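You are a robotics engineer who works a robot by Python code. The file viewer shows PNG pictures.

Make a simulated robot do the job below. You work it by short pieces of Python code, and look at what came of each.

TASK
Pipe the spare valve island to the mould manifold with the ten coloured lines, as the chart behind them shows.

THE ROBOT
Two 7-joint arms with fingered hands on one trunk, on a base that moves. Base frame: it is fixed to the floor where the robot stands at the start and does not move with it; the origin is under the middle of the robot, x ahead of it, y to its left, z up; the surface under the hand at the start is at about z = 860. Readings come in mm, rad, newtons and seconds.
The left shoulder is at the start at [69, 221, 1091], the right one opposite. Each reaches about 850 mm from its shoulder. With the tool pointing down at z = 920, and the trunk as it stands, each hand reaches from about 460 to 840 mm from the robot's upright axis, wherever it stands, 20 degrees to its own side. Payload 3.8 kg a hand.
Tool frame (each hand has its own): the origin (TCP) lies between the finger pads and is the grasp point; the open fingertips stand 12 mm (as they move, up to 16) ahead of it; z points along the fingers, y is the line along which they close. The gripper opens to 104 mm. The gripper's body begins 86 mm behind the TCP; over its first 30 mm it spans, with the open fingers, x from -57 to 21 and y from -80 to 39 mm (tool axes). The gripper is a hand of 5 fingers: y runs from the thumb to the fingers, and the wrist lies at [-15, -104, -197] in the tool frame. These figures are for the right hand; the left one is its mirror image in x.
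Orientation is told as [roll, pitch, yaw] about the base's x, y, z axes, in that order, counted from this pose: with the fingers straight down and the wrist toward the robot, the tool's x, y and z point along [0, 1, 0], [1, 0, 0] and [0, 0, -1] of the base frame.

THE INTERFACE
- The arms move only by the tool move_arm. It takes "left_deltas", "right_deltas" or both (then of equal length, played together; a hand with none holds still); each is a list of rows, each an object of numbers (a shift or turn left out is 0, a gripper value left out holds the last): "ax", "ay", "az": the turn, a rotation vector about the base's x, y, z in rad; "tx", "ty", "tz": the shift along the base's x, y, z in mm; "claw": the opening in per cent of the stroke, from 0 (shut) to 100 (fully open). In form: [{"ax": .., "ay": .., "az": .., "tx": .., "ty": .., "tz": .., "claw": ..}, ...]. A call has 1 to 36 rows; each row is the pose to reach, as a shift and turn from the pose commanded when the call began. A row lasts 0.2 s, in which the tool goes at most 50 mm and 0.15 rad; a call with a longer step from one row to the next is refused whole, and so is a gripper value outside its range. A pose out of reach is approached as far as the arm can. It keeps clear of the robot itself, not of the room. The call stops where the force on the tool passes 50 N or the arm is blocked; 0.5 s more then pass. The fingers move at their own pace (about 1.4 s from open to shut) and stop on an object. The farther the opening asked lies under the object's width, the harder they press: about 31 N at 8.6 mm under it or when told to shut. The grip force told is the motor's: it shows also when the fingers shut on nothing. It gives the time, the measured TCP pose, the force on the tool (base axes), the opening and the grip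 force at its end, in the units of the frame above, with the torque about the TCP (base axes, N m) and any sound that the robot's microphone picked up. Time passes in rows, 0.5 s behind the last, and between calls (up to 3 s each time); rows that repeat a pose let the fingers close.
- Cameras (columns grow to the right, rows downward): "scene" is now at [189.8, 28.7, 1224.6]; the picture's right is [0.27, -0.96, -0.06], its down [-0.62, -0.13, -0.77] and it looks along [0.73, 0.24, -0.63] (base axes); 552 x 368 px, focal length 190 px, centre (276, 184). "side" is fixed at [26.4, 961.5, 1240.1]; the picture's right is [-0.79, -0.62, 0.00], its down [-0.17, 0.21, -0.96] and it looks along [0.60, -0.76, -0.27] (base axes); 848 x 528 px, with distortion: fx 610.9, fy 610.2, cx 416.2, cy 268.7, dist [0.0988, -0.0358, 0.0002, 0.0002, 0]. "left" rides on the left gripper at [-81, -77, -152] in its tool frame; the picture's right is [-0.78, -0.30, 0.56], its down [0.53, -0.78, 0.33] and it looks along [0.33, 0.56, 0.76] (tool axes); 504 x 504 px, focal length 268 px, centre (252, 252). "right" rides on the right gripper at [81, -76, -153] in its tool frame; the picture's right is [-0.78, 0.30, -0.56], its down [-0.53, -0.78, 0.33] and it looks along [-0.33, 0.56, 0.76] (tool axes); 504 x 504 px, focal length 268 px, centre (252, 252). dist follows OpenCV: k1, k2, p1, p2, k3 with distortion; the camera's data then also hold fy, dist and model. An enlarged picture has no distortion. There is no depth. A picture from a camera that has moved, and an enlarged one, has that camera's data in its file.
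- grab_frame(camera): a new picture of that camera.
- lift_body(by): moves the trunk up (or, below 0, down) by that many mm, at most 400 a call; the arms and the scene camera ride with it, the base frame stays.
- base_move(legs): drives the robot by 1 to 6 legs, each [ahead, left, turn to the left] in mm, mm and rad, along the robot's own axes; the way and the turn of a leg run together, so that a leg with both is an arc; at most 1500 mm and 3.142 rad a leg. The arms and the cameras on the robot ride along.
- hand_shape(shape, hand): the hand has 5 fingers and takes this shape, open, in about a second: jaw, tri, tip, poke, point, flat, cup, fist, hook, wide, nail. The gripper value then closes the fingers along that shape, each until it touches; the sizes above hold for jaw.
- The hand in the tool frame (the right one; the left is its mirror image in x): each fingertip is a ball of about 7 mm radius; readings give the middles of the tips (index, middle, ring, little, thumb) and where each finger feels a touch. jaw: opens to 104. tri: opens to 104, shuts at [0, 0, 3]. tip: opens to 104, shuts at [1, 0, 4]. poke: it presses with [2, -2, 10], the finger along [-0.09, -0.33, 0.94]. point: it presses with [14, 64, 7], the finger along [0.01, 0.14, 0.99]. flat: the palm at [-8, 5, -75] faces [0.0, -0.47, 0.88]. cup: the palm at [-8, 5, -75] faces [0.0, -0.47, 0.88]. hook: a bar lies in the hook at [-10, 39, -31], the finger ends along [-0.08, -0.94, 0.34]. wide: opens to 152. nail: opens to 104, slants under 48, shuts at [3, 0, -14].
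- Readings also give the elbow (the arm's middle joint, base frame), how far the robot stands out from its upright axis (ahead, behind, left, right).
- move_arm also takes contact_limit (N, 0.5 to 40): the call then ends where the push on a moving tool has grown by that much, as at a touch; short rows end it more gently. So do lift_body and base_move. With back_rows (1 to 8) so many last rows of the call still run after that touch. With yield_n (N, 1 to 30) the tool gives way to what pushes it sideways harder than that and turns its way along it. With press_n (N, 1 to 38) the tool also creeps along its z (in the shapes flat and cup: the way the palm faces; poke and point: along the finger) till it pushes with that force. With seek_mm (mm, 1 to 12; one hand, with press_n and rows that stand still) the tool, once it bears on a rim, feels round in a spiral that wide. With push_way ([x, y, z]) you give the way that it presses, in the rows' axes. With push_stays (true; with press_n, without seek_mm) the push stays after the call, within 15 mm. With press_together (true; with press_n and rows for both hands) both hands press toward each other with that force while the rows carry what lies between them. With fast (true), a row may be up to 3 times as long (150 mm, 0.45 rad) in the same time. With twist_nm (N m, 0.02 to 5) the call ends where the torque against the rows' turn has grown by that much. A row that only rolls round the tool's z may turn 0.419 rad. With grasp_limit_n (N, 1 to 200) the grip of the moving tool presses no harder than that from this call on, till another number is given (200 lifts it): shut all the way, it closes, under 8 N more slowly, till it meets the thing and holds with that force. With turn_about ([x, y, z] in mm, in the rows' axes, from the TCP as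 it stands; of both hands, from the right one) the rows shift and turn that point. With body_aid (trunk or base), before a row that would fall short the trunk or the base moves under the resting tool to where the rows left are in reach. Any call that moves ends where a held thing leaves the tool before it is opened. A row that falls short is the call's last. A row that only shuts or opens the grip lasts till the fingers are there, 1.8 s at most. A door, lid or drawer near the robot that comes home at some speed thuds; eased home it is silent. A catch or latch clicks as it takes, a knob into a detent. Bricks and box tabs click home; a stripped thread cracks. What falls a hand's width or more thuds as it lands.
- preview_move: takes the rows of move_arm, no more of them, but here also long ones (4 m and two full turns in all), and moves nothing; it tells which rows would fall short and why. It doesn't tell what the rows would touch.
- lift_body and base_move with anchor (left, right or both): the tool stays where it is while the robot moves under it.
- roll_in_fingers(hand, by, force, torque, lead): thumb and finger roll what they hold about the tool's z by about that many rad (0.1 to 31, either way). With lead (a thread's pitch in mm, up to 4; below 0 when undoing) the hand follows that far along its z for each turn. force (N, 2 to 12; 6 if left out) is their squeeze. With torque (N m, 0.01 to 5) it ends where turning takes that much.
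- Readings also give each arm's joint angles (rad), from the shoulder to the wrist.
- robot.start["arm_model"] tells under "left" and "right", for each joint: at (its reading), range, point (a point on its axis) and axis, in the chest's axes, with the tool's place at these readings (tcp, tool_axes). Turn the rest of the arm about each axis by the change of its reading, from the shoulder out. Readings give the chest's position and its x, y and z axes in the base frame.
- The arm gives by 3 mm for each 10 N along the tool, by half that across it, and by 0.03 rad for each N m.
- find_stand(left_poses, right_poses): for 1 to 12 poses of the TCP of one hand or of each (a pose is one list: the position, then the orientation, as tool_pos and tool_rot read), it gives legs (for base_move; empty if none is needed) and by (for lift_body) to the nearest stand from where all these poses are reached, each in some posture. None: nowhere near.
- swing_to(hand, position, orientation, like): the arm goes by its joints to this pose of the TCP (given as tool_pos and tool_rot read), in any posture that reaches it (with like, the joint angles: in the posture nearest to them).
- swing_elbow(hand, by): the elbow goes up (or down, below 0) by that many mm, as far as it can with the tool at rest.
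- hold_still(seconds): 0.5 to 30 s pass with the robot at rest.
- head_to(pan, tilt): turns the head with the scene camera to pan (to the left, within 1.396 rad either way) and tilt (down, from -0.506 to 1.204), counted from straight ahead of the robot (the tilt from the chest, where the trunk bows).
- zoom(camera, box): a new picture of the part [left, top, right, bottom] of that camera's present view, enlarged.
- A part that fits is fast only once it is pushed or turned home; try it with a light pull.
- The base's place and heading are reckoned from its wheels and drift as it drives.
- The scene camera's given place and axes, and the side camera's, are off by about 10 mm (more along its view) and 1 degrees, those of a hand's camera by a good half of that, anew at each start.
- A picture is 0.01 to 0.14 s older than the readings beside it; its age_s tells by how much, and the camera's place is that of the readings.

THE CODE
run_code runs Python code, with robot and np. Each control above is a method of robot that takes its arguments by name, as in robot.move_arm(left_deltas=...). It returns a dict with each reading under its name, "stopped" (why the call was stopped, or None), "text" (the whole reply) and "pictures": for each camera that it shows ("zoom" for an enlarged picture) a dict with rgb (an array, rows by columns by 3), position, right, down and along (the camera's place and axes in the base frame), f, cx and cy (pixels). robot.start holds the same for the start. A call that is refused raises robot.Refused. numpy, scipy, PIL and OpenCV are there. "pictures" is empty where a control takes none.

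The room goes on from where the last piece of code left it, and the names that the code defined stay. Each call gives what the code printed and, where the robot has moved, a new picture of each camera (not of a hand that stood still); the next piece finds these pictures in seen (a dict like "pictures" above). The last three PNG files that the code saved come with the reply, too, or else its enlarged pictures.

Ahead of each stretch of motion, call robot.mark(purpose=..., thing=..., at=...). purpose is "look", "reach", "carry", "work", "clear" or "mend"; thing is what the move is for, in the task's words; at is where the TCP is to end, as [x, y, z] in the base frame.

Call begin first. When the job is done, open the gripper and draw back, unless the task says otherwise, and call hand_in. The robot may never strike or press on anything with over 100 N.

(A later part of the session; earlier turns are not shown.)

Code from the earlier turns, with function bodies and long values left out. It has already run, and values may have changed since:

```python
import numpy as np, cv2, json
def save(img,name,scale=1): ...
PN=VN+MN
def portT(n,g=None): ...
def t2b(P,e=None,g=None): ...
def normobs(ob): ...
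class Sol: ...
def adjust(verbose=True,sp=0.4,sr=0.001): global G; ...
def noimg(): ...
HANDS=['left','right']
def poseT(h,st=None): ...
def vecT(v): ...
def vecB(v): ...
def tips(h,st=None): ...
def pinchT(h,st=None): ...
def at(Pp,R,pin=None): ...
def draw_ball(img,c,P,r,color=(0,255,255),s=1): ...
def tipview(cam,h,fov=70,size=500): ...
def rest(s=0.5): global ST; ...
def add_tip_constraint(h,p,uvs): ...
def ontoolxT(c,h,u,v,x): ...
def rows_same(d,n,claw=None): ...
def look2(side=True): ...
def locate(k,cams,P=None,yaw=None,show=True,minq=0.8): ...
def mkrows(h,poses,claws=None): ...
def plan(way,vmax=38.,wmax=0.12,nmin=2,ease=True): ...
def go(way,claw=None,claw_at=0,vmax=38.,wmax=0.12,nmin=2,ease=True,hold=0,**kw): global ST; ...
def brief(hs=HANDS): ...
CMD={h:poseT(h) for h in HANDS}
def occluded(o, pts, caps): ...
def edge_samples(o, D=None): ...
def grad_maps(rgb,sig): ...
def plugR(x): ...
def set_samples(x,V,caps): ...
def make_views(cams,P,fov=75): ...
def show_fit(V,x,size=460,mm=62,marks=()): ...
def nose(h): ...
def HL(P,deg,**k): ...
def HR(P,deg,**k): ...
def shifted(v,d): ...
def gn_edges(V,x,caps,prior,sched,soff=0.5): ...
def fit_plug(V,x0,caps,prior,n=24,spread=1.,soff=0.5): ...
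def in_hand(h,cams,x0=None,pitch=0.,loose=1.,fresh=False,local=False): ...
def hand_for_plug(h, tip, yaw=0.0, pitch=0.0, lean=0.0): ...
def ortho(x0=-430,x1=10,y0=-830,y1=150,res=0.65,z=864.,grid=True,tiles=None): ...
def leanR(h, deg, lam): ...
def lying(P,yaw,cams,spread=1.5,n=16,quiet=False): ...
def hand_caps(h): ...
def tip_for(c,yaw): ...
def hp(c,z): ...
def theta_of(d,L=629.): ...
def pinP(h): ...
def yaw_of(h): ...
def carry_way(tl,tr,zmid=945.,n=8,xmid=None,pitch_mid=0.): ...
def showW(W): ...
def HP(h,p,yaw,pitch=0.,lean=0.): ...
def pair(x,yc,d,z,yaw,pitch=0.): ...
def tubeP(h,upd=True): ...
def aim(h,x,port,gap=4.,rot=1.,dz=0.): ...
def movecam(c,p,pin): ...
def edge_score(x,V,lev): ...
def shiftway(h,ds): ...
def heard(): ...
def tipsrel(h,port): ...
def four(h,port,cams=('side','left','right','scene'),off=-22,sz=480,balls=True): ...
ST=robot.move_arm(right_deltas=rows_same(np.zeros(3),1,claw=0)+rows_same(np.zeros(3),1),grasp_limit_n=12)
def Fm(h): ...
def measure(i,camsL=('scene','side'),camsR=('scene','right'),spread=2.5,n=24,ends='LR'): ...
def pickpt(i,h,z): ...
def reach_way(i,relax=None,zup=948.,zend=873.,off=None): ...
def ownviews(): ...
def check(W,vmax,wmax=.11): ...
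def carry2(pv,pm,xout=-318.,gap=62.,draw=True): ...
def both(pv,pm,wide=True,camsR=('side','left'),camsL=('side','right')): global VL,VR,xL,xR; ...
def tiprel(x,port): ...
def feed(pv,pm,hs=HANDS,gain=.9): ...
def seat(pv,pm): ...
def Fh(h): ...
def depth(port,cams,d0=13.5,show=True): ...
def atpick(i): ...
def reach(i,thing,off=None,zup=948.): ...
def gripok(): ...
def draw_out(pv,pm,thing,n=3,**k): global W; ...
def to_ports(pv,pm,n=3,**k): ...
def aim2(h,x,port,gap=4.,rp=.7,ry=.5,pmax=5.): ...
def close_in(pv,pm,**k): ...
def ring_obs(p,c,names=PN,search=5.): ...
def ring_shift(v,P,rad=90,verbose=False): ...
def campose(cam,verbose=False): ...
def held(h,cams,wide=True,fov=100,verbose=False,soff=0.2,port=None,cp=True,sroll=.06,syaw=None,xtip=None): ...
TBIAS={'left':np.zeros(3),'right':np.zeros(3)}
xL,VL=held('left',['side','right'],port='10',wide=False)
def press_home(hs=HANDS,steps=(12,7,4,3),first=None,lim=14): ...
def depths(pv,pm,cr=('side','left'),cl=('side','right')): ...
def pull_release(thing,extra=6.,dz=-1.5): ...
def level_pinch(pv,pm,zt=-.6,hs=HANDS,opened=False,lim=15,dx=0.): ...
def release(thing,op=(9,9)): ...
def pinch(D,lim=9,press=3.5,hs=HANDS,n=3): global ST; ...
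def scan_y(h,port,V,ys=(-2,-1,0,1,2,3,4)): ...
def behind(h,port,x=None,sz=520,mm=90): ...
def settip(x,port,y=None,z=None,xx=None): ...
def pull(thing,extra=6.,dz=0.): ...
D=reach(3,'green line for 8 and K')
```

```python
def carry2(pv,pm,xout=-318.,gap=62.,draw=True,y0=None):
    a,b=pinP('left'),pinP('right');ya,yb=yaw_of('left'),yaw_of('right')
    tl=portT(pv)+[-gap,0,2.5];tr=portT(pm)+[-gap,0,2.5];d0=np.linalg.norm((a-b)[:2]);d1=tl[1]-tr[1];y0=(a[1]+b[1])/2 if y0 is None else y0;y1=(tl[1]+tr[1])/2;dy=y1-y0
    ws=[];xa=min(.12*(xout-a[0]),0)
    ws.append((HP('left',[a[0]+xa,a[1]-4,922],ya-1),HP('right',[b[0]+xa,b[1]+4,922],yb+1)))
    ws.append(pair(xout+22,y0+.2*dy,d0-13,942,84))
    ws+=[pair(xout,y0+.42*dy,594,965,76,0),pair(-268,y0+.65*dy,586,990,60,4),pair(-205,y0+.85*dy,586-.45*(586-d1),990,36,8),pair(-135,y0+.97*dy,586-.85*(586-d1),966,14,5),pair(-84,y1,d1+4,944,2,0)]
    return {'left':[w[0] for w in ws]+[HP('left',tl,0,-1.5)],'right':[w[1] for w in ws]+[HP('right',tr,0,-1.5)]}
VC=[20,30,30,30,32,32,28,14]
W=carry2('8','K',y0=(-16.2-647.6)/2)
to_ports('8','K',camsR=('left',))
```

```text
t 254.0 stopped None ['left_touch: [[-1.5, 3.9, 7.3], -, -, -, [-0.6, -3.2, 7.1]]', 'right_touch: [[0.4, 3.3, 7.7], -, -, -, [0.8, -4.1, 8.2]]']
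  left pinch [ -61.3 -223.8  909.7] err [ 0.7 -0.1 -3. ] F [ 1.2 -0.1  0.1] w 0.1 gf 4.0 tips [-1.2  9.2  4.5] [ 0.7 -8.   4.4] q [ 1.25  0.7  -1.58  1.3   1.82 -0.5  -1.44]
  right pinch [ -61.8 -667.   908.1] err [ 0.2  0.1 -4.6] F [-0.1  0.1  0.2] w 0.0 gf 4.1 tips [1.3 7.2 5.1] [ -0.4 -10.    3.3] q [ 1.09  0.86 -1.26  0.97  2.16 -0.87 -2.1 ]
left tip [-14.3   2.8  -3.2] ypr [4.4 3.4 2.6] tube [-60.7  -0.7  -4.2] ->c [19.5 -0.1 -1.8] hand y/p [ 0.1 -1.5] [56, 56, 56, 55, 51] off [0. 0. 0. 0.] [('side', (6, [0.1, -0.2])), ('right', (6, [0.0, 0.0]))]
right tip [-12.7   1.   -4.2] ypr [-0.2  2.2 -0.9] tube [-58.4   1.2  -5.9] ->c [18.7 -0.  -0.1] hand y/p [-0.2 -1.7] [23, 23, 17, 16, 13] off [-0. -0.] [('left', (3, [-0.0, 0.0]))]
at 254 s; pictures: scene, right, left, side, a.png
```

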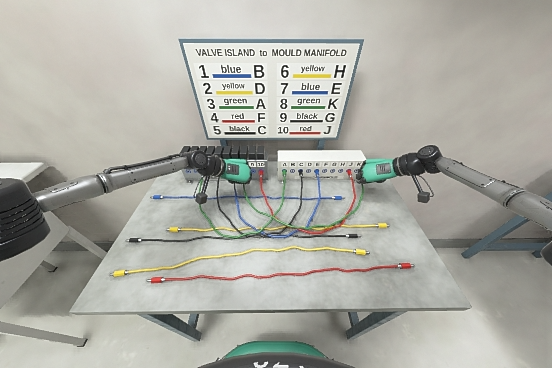

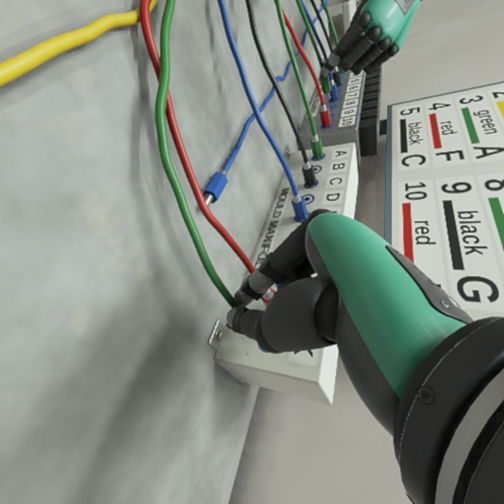

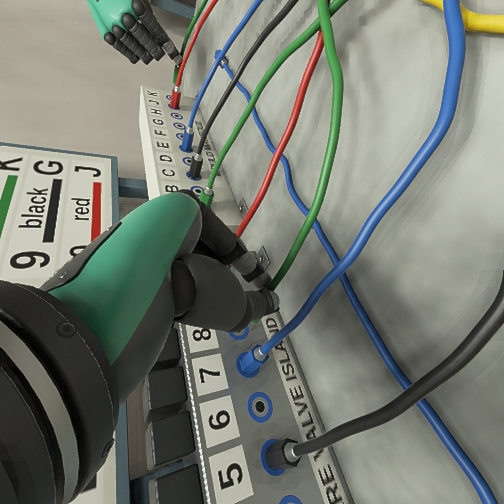

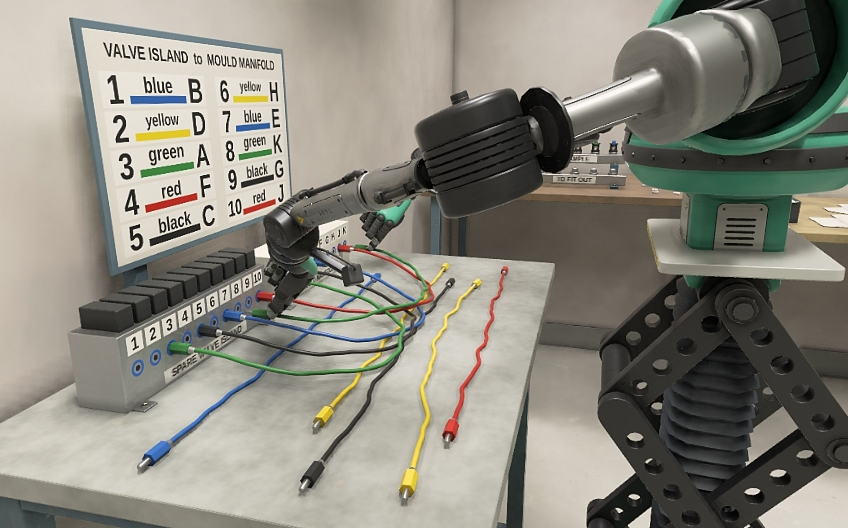

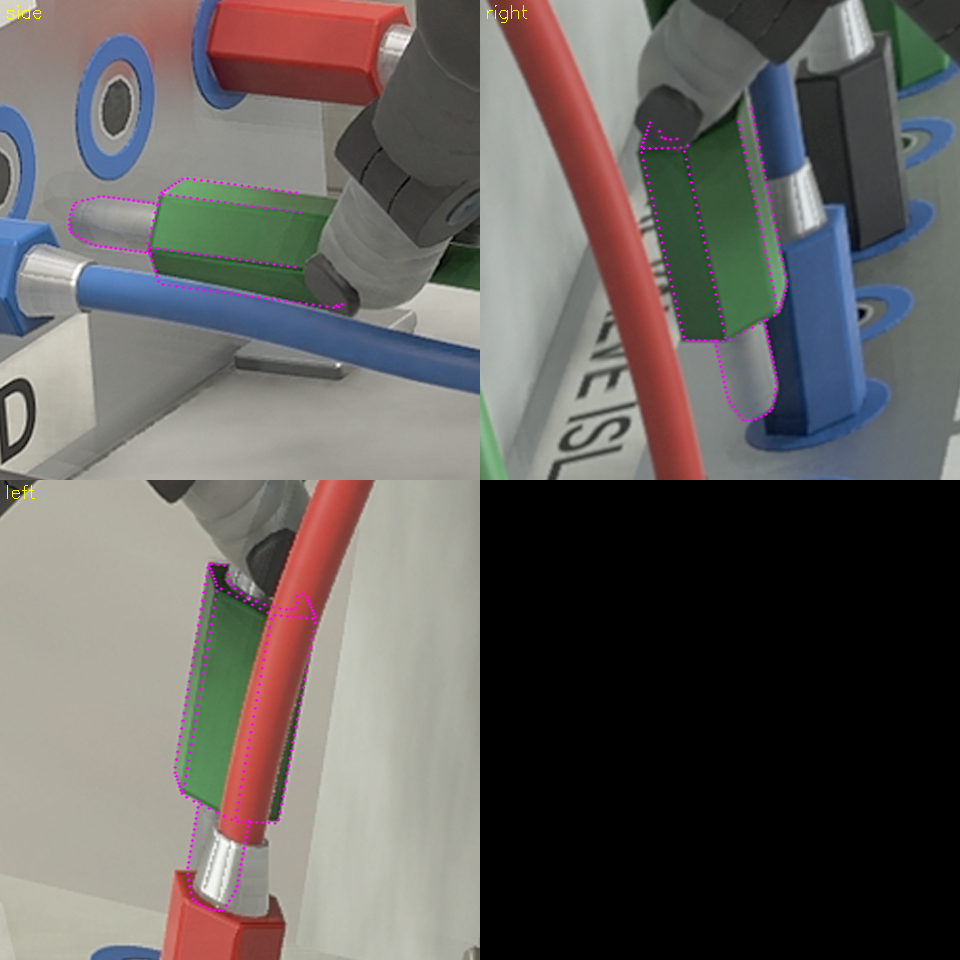

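```python
save(np.vstack([four('right','K',('side','scene','right'),off=-35,sz=500),np.hstack([behind('left','8',sz=500),behind('right','K',sz=500),np.zeros((500,500,3),np.uint8)])]),'a.png')
campose('right',True)
```

```text
right [('E', 41), ('C', 44), ('D', 46), ('B', 37), ('8', 48), ('9', 33), ('10', 51), ('A', 52), ('4', 31), ('5', 35), ('6', 36), ('7', 38)] shift [-1.   0.3  1.2] [ 0.03 -0.03  0.11] [ 0.2  1.6 -0.6  0.8  0.5 -0.6  0.9 -0.5 -0.1 -0.  -0.4 -0.1 -0.6 -0.6 -0.2  0.1  0.2  0.4  0.2 -0.   0.2  0.3  0.2 -0.2]
at 254 s; pictures: a.png
```

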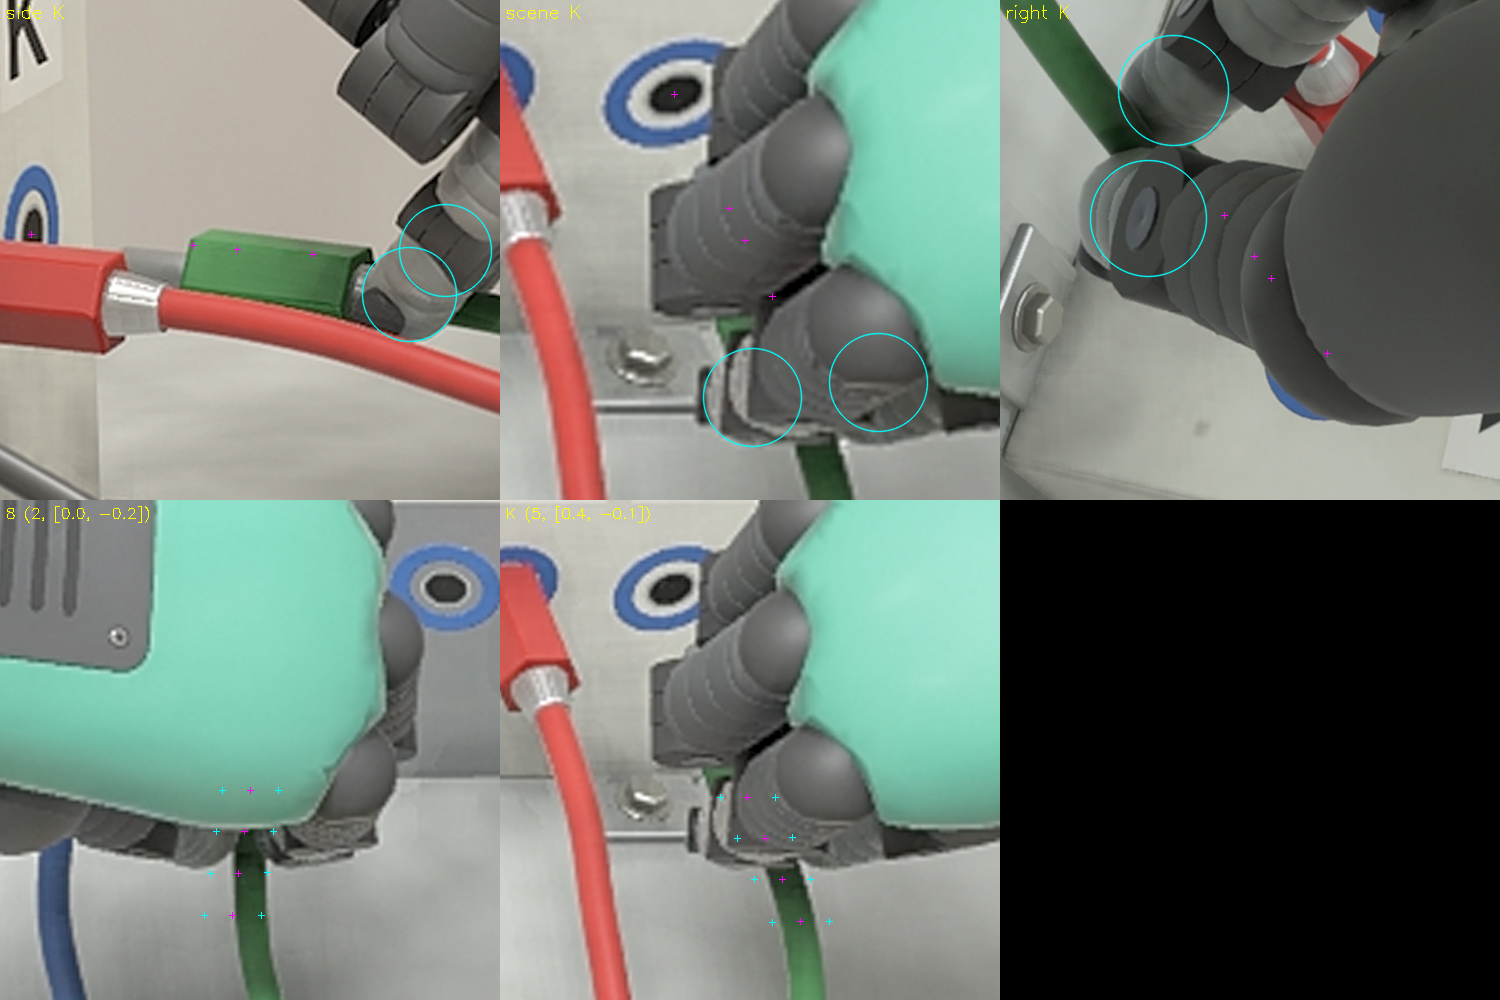

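```python
TBIAS['right']=np.array([1.8,.3,-1.])
xR,VR=held('right',['side','left'],port='K',wide=True)
xR=settip(xR,'K',y=-.5)
close_in('8','K')
save(np.hstack([behind('left','8',sz=500),behind('right','K',sz=500)]),'b.png')
```

```text
right tip [-12.6   0.4  -4.4] ypr [-0.2  1.7  1.1] tube [-59.1   0.5  -5.9] ->c [19.5 -0.   0.1] hand y/p [-0.2 -1.7] [49, 47, 39, 26, 20] off [-0.  -0.1  0.1 -0. ] [('side', (3, [0.0, -0.0])), ('left', (3, [-0.0, 0.0]))]
t 254.9 stopped None ['left_touch: [[-1.9, 4.3, 7.5], -, -, -, [-0.6, -3.1, 6.8]]', 'right_touch: [[-0.6, 3.5, 8.2], -, -, -, [-0.1, -4.2, 7.4]]']
  left pinch [ -52.5 -225.6  915. ] err [-0.8 -0.6 -2.5] F [-1.1 -0.2 -0.1] w 0.1 gf 3.4 tips [-1.2  9.2  4.5] [ 0.7 -8.   4.4] q [ 1.24  0.65 -1.52  1.19  1.91 -0.61 -1.56]
  right pinch [ -54.9 -667.1  914.8] err [-1.5 -0.4 -3.2] F [ 0.2 -0.4 -0.3] w 0.0 gf 3.8 tips [1.3 7.2 5.1] [ -0.4 -10.    3.3] q [ 1.12  0.81 -1.26  0.9   2.15 -0.93 -2.09]
left tip [-4.4 -0.9  0. ] ypr [1.7 1.7 0.9] tube [-51.9  -2.9   0.6] ->c [20.5  0.6 -2. ] hand y/p [-2.2 -3.9] [55, 54, 54, 54, 53] off [-0.  0. -0. -0.] [('side', (6, [0.1, -0.3])), ('right', (5, [0.1, 0.0]))]
right tip [-3.8  0.2  0.8] ypr [-0.1  1.3  2.7] tube [-51.8   0.2   0.9] ->c [21.1 -0.  -1.1] hand y/p [-0.1 -2.7] [66, 66, 65, 38, 28] off [ 0.  -0.1  0.1  0. ] [('side', (3, [0.0, -0.1])), ('left', (4, [-0.0, 0.0]))]
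at 255 s; pictures: scene, right, left, side, a.png, b.png
```

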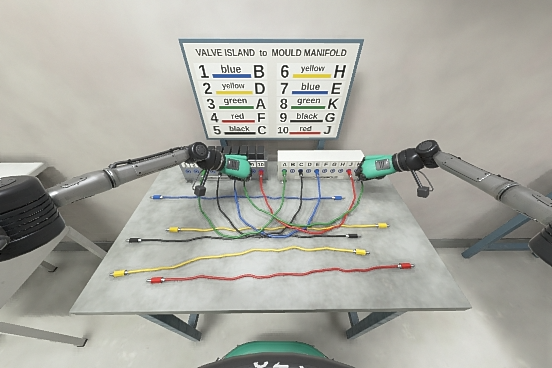

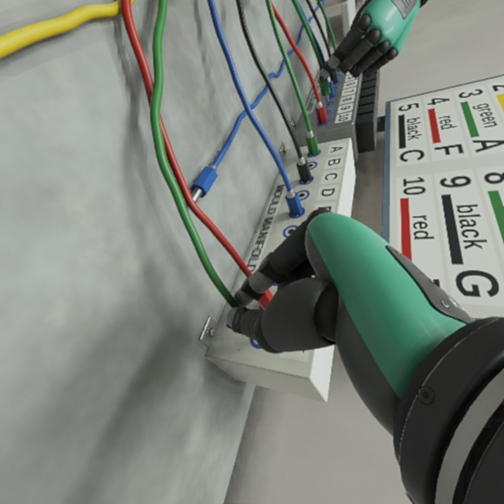

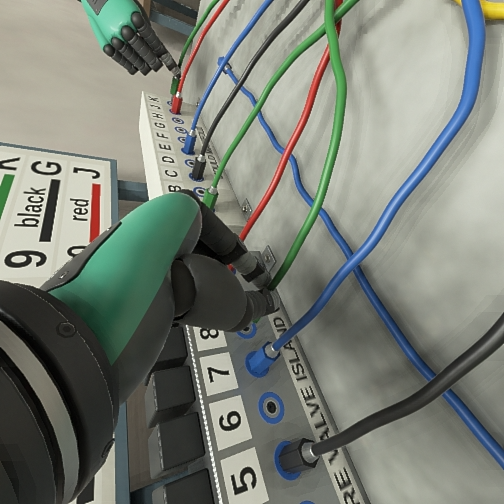

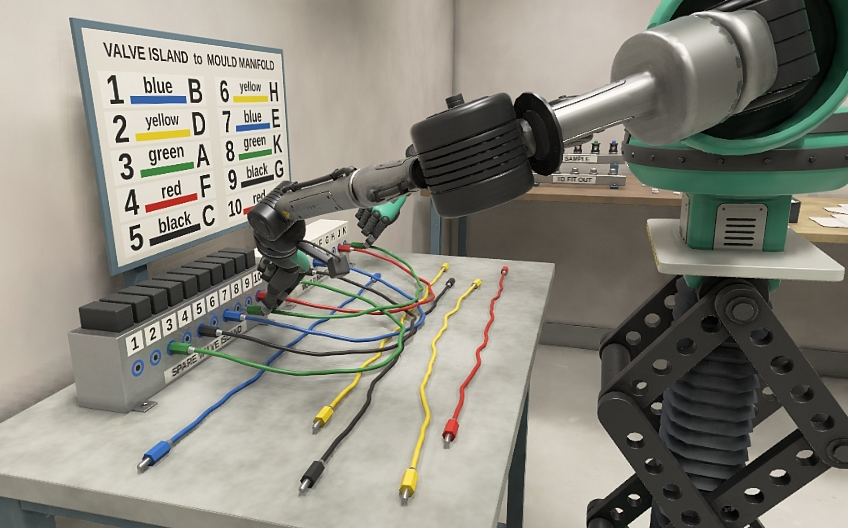

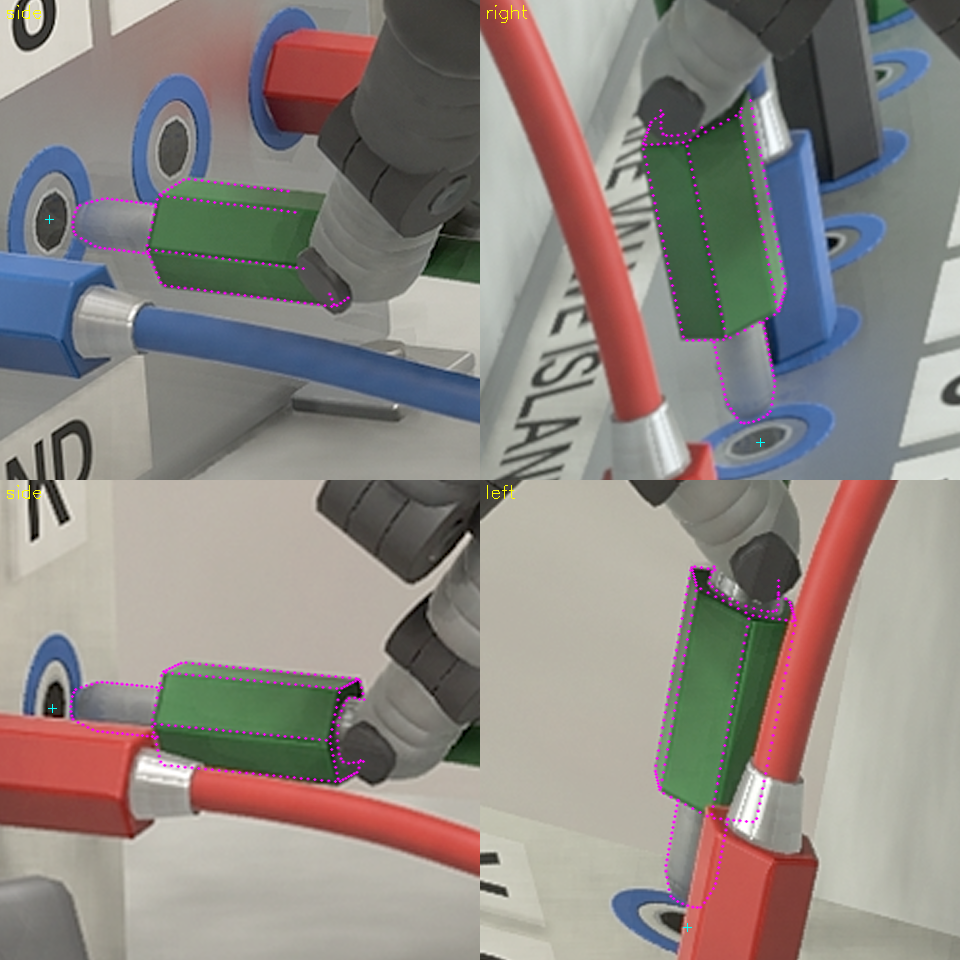

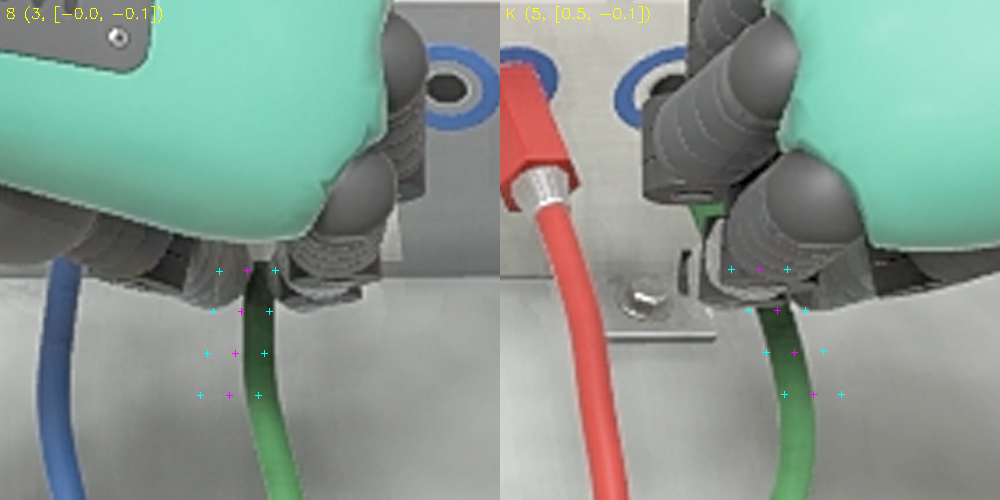

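```python
xR=settip(xR,'K',y=-1.6,z=.6);xL=settip(xL,'8',y=-1.3)
robot.mark(purpose='work',thing='green plugs into ports 8 and K',at=t2b(HL(portT('8')+[-33,0,2.5],0)[0]).tolist())
feed('8','K');seat('8','K')
```

```text
t 256.9 stopped stopped in row 7 (left hand): the force on the tool changed by as much as was asked; the commanded pose now lies on the row's line, as far along as the tool got ['left_touch: [[-0.6, 4.0, 7.0], -, -, -, [-0.1, -2.8, 6.9]]', 'right_touch: [[0.0, 2.5, 8.4], -, -, -, [-0.2, -3.5, 7.7]]', "stopped in row 7 (left hand): the force on the tool changed by as much as was asked; the commanded pose now lies on the row's line, as far along as the tool got"]
  left pinch [ -42.3 -223.7  913.7] err [0. 0. 0.] F [ 1.6 -0.1  0.1] w 0.1 gf 5.2 tips [-1.2  9.2  4.5] [ 1.5 -8.8  4.2] q [ 1.23  0.61 -1.49  1.12  1.92 -0.64 -1.6 ]
  right pinch [ -43.9 -666.6  915.2] err [0. 0. 0.] F [-0.4 -0.5 -0.8] w 0.0 gf 4.8 tips [1.1 6.6 5.1] [ -0.4 -10.    3.3] q [ 1.13  0.76 -1.25  0.82  2.14 -0.95 -2.11]
left depth by travel 5.8 [10.2  2.  -1.3]
right depth by travel 7.1 [10.9  0.4  0.4]
left pads [[-42.9, -8.8, 1.3], [-40.0, 9.1, 3.1]]
right pads [[-45.9, 7.4, 2.9], [-45.6, -9.2, 5.3]]
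at 257 s; pictures: scene, right, left, side, a.png
```

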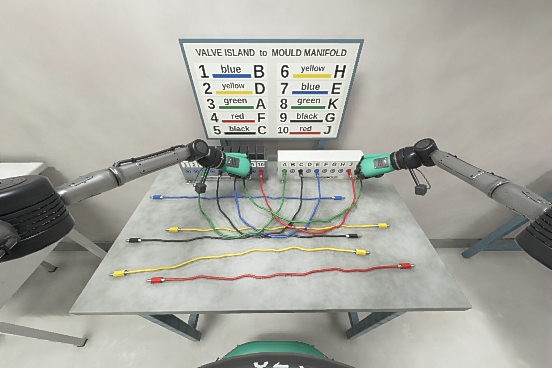

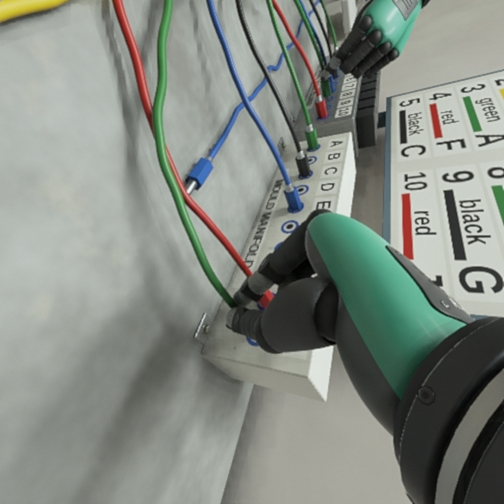

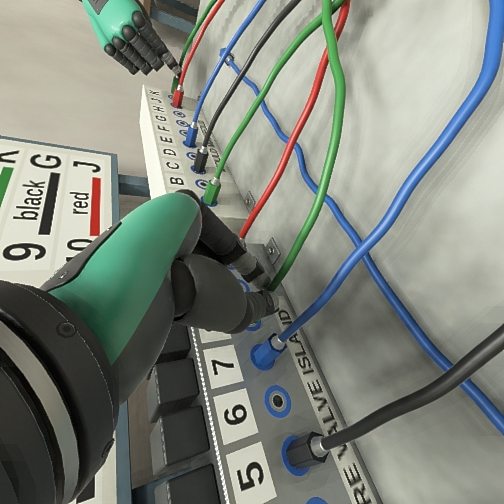

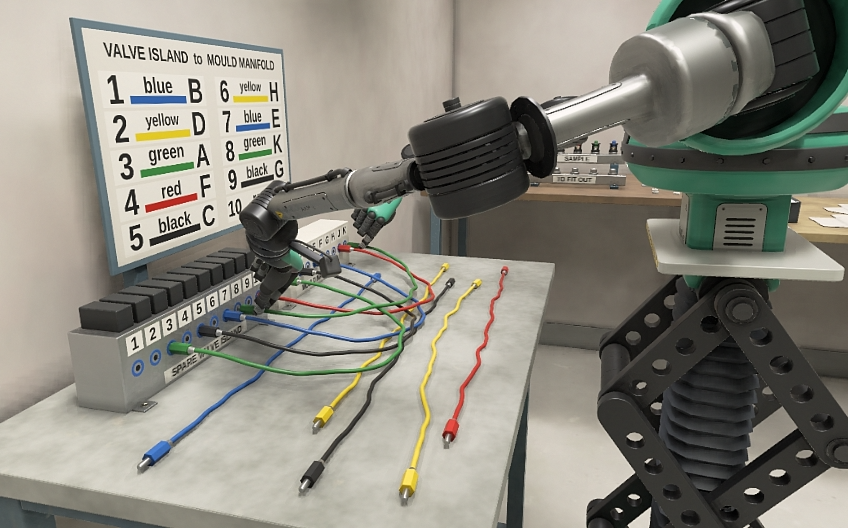

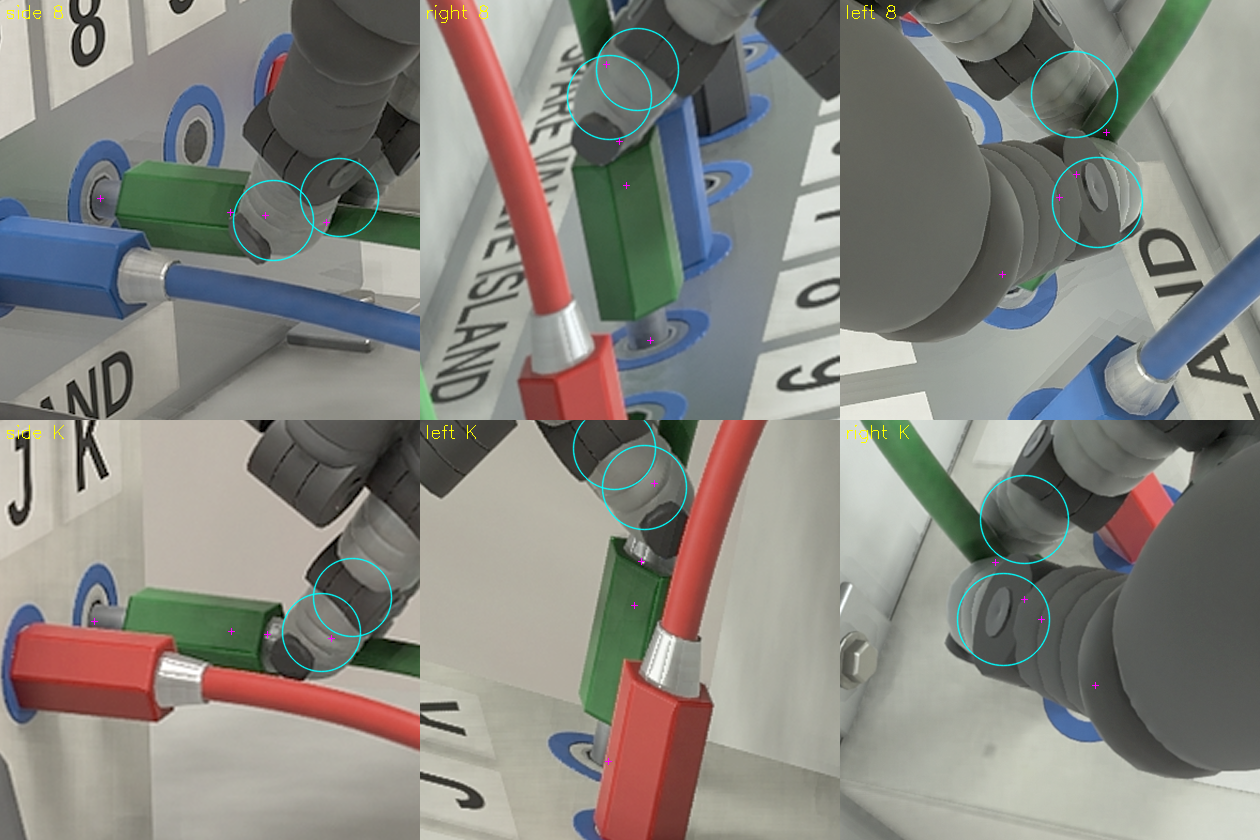

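```python
def deepen(pv,pm,zd={'left':-4.3,'right':-4.3},lim=15):
    global ST
    W={};up={}
    for h,p in(('left',pv),('right',pm)):
        m=tipsrel(h,p).mean(0)+TBIAS[h]*[0,1,1];d=np.array([-.6,-np.clip(m[1],-1.5,1.5)*.7,zd[h]-m[2]+.6]);print(h,'pads mid',np.round(m,1),'shift',np.round(d,1))
        W.update(shiftway(h,[(-.2,0,-.3),d]))
    go(W,claw={'left':7,'right':7},vmax=[1,4],nmin=3,grasp_limit_n=lim)
    a={}
    for h,p in(('left',pv),('right',pm)):
        m=tipsrel(h,p).mean(0)+TBIAS[h]*[0,1,1];e=float(np.clip(zd[h]-m[2],-2.5,2.5));u=np.array([.5,0,e-zd[h]-.6]);print(h,'open pads',np.round(m,1))
        a[h+'_deltas']=rows_same(np.array([0,0,e]),1)+rows_same(np.array([0,0,e]),2,claw=0)+rows_same(u,2);up[h]=u
    ST=robot.move_arm(**a,grasp_limit_n=lim)
    for h in HANDS: CMD[h]=(CMD[h][0]+up[h],CMD[h][1])
    for h,p in(('left',pv),('right',pm)): print(h,np.round(Fh(h),1),ST[h+'_gripper_force'],np.round(tipsrel(h,p),1).tolist(),ST.get(h+'_touch'))
    save(np.vstack([four('left',pv,('side','right','left'),sz=420),four('right',pm,('side','left','right'),sz=420)]),'a.png')
deepen('8','K',zd={'left':-3.6,'right':-4.2})
```

```text
left pads mid [-41.5   0.2   1.4] shift [-0.6 -0.1 -4.4]
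right pads mid [-45.8  -0.6   3.1] shift [-0.6  0.4 -6.7]
left open pads [-42.2   0.4  -1.2]
right open pads [-47.8   2.3  -3.3]
left [-2.   1.1 -0.8] 4.8 [[-43.4, -8.1, -0.1], [-42.4, 7.8, 0.9]] [[0.4, 2.7, 8.8], None, None, None, [0.8, -3.7, 7.0]]
right [-2.8 -0.1  0.2] 5.0 [[-47.9, 5.8, -2.6], [-45.9, -9.6, -1.3]] [None, None, None, None, [-2.3, -5.9, 8.5]]
at 261 s; pictures: scene, right, left, side, a.png
```

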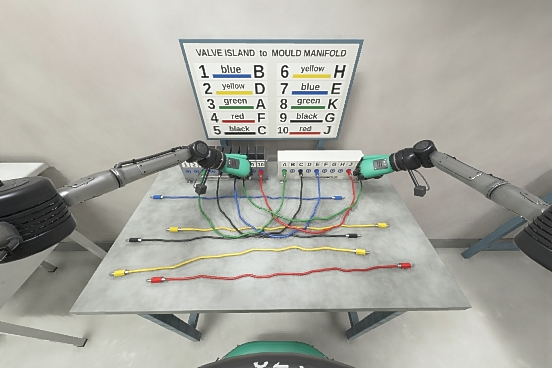

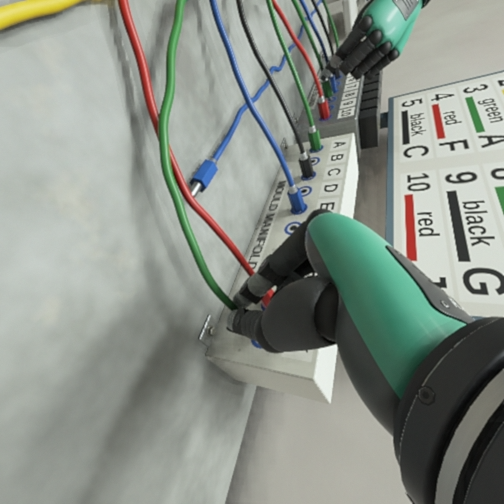

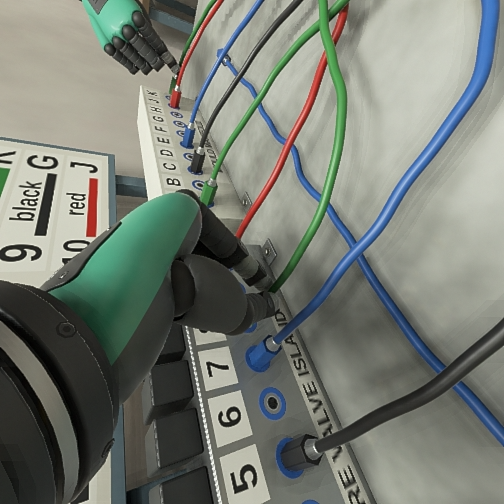

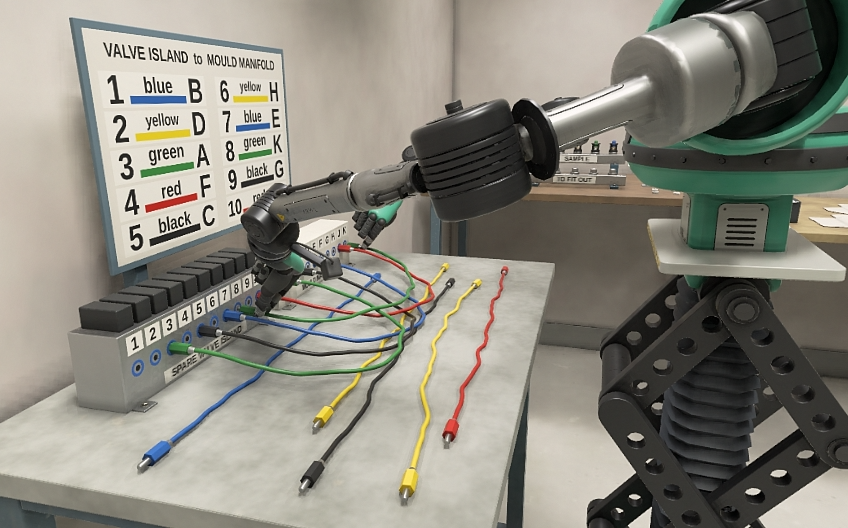

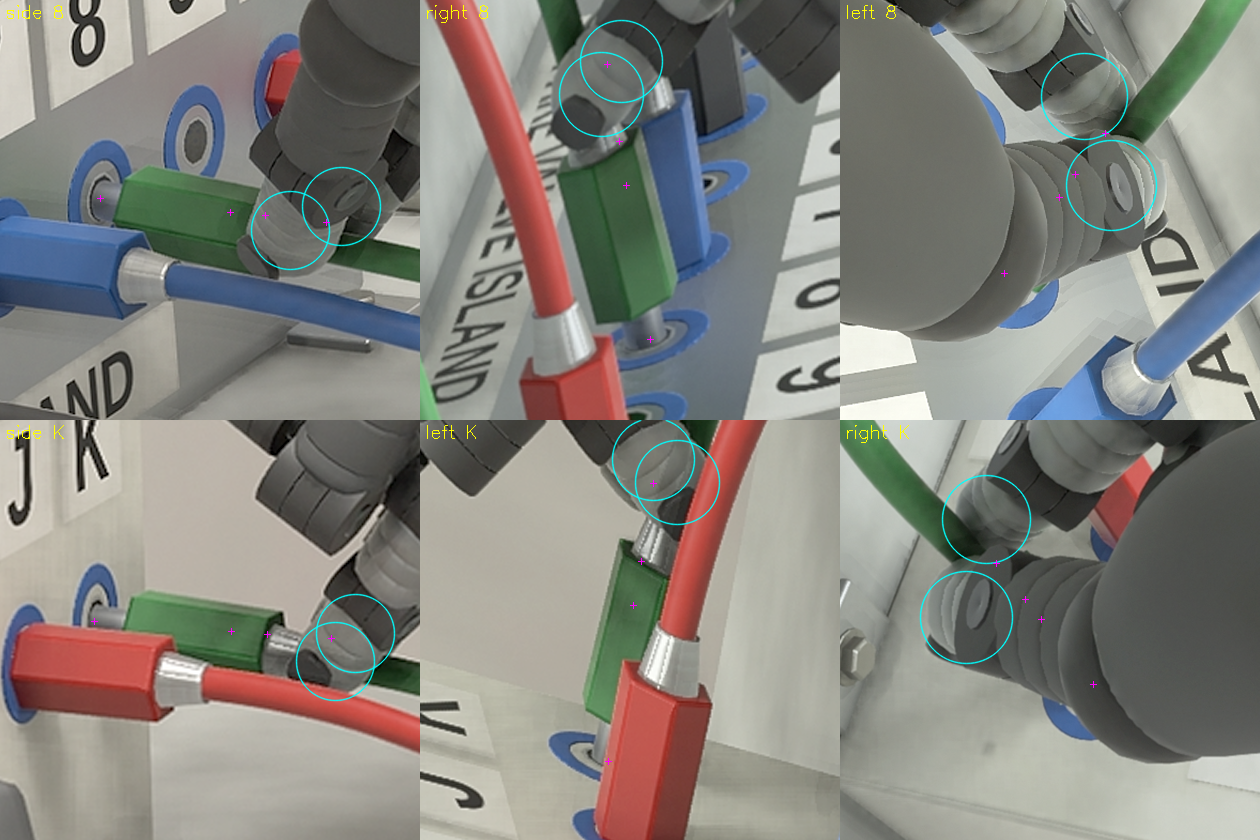

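```python
def inport(port,cams):
    Q=portT(port);V=make_views(cams,Q+[-18,0,0],100);caps=hand_caps('left')+hand_caps('right')
    for v in V:
        if v['cam'] in HANDS: v['c']=movecam(v['c'],campose(v['cam']),pinchT(v['cam']))
        ring_shift(v,Q);v['c0']=v['c']
    def pr(x):
        a=plugR(x)[:,0];q=x[:3]+a*((Q[0]+2-x[0])/a[0])-Q
        return np.array([(x[0]+27-7)/5,q[1]/.35,q[2]/.35,x[3]/(.05 if port in PN[:10] else .02),(x[4]-.1)/.15,x[5]/.07])
    def seed(d,p):
        x=np.r_[0,0,0,0,p,0.];x[:3]=Q+[2,0,0]+plugR(x)[:,0]*(d-2-27);return x
    rs=[gn_edges(V,seed(d,p),caps,pr,[1.8,1.3,1,.8,.6,.5,.4,.4],.2) for d in(4.5,6.5,8.5) for p in(0,.05,.1,.15,.2)];rs.sort(key=lambda r:-r[1])
    z=rs[0][0]
    for i,v in enumerate(V): v['c']=shifted(v,z[6+2*i:8+2*i])
    set_samples(z[:6],V,caps);print(port,'tip',np.round(tiprel(z[:6],port),1),'ypr',np.round(np.degrees(z[3:6]),1),int(rs[0][1]))
    return z[:6],V
def open_down(pv,pm,zd=-6.5,lim=15):
    W={}
    for h,p in(('left',pv),('right',pm)):
        m=tipsrel(h,p).mean(0)+TBIAS[h]*[0,1,1];d=np.array([float(np.clip(-43.5-m[0]-TBIAS[h][0],-1,2)),-np.clip(m[1],-1.5,1.5)*.5,zd-m[2]]);print(h,'pads mid',np.round(m,1),'shift',np.round(d,1))
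        W.update(shiftway(h,[(-.2,0,-.3),d]))
    go(W,claw={'left':7,'right':7},vmax=[1,4],nmin=3,grasp_limit_n=lim)
    return sight(pv,pm)
def sight(pv,pm):
    out={};ims=[]
    for h,p,cams in(('left',pv,['side','right']),('right',pm,['side','left'])):
        x,V=inport(p,cams);m=tipsrel(h,p).mean(0)+TBIAS[h];a=plugR(x)[:,0];q=x[:3]-portT(p);t=q+a*((m[0]-q[0])/a[0]);t[2]-=.3
        out[h]=(t-m,t);print(h,'tube at pads',np.round(t,1),'pads',np.round(m,1));ims.append(show_fit(V,x,mm=70,size=420,marks=list(tipsrel(h,p)+portT(p)+TBIAS[h])))
    save(np.vstack(ims),'a.png');return out
def close_up(pv,pm,S,lim=15):
    global ST
    a={};up={}
    for h in HANDS:
        e,t=S[h];e=np.array([0,np.clip(e[1],-2,2)*.5,np.clip(e[2]-.3,-3,3)]);u=e+[.5,-np.clip(t[1],-2,2)*.5,-t[2]-.4];up[h]=u
        a[h+'_deltas']=rows_same(e,1)+rows_same(e,2,claw=0)+rows_same(.5*(e+u),1)+rows_same(u,1)
    ST=robot.move_arm(**a,grasp_limit_n=lim)
    for h in HANDS: CMD[h]=(CMD[h][0]+up[h],CMD[h][1])
    for h,p in(('left',pv),('right',pm)): print(h,np.round(Fh(h),1),ST[h+'_gripper_force'],np.round(tipsrel(h,p),1).tolist(),ST.get(h+'_touch'))
    save(np.vstack([four('left',pv,('side','right','left'),sz=420),four('right',pm,('side','left','right'),sz=420)]),'b.png')
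robot.mark(purpose='mend',thing='green plugs in ports 8 and K',at=t2b(CMD['left'][0]+[0,0,-6]).tolist())
S=open_down('8','K')
```

```text
left pads mid [-42.9  -0.2  -0.4] shift [-0.6  0.1 -6.1]
right pads mid [-46.9  -1.6  -2.9] shift [ 1.6  0.8 -3.6]
8 tip [7.1 0.2 0.2] ypr [1.4 4.1 2.8] 61
left tube at pads [-42.8  -1.1  -3.7] pads [-42.8  -0.3  -7.7]
K tip [7.  0.  0.4] ypr [0.4 5.6 7.8] 23
right tube at pads [-41.6  -0.4  -4.6] pads [-41.6   2.5  -3.9]
at 262 s; pictures: scene, right, left, side, a.png
```

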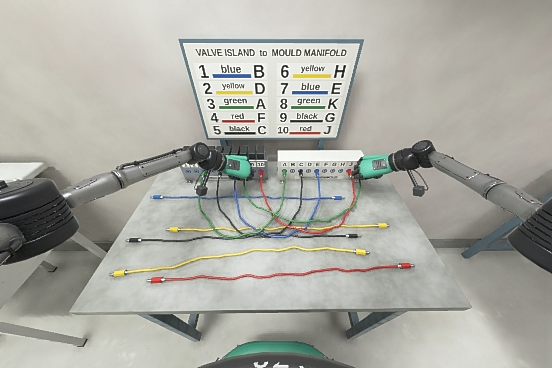

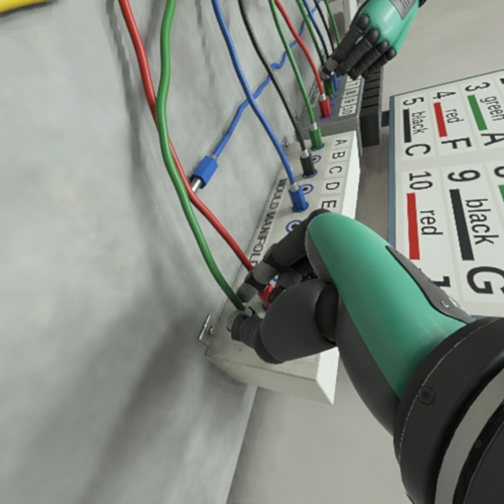

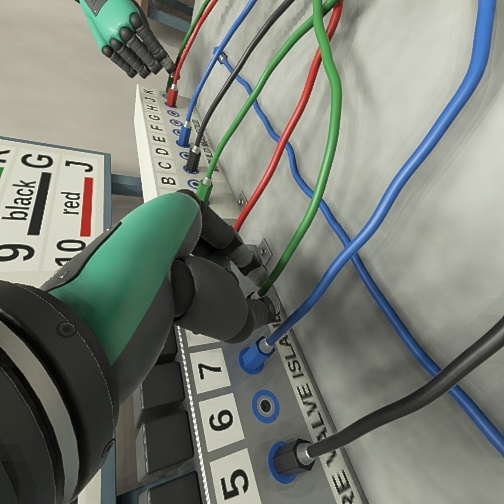

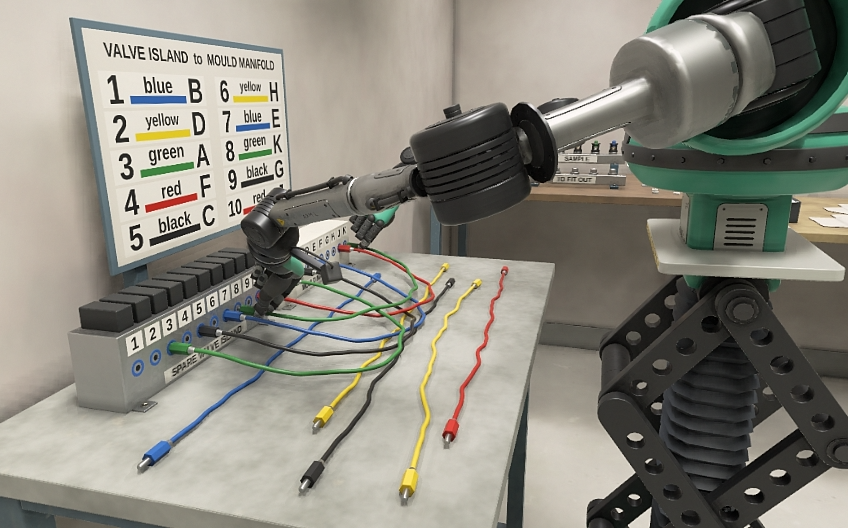

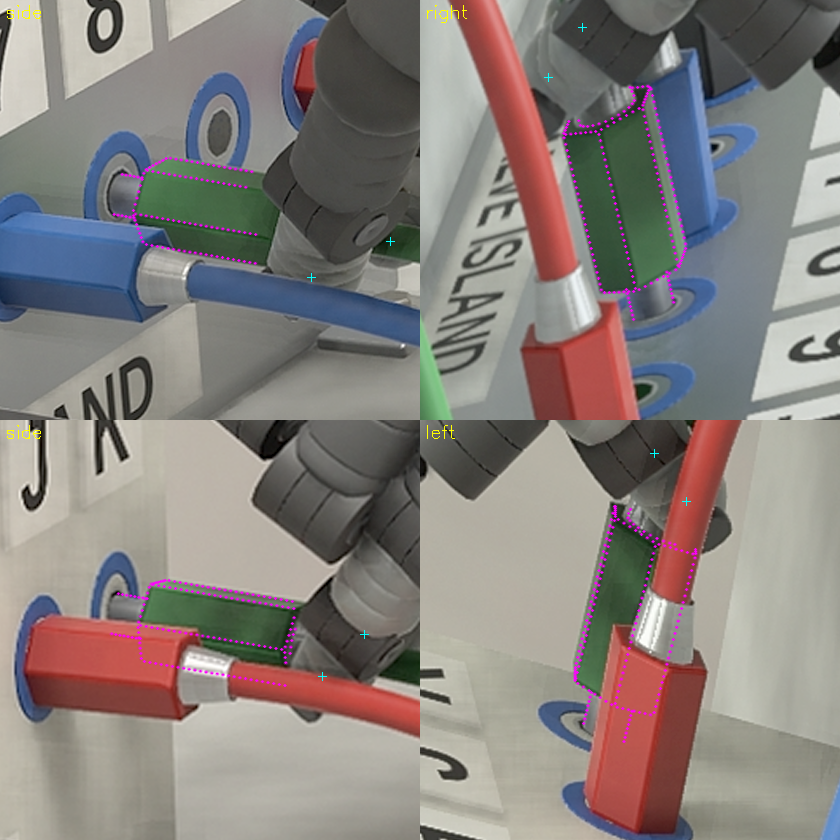

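```python
robot.mark(purpose='work',thing='green line into ports 8 and K',at=t2b(CMD['left'][0]+[8,0,6]).tolist())
close_up('8','K',S)
```

```text
left [-2.6 -0.   0.4] 11.1 [[-42.3, -6.8, 1.4], [-41.7, 9.0, 4.4]] [[1.1, 3.7, 5.8], None, None, None, [1.3, -2.6, 5.0]]
right [-1.8  0.5 -0.4] 14.1 [[-45.9, 8.6, -2.0], [-45.2, -7.1, 0.4]] [[-1.8, 3.7, 6.2], None, None, None, [-1.5, -4.9, 5.1]]
at 264 s; pictures: scene, right, left, side, b.png
```

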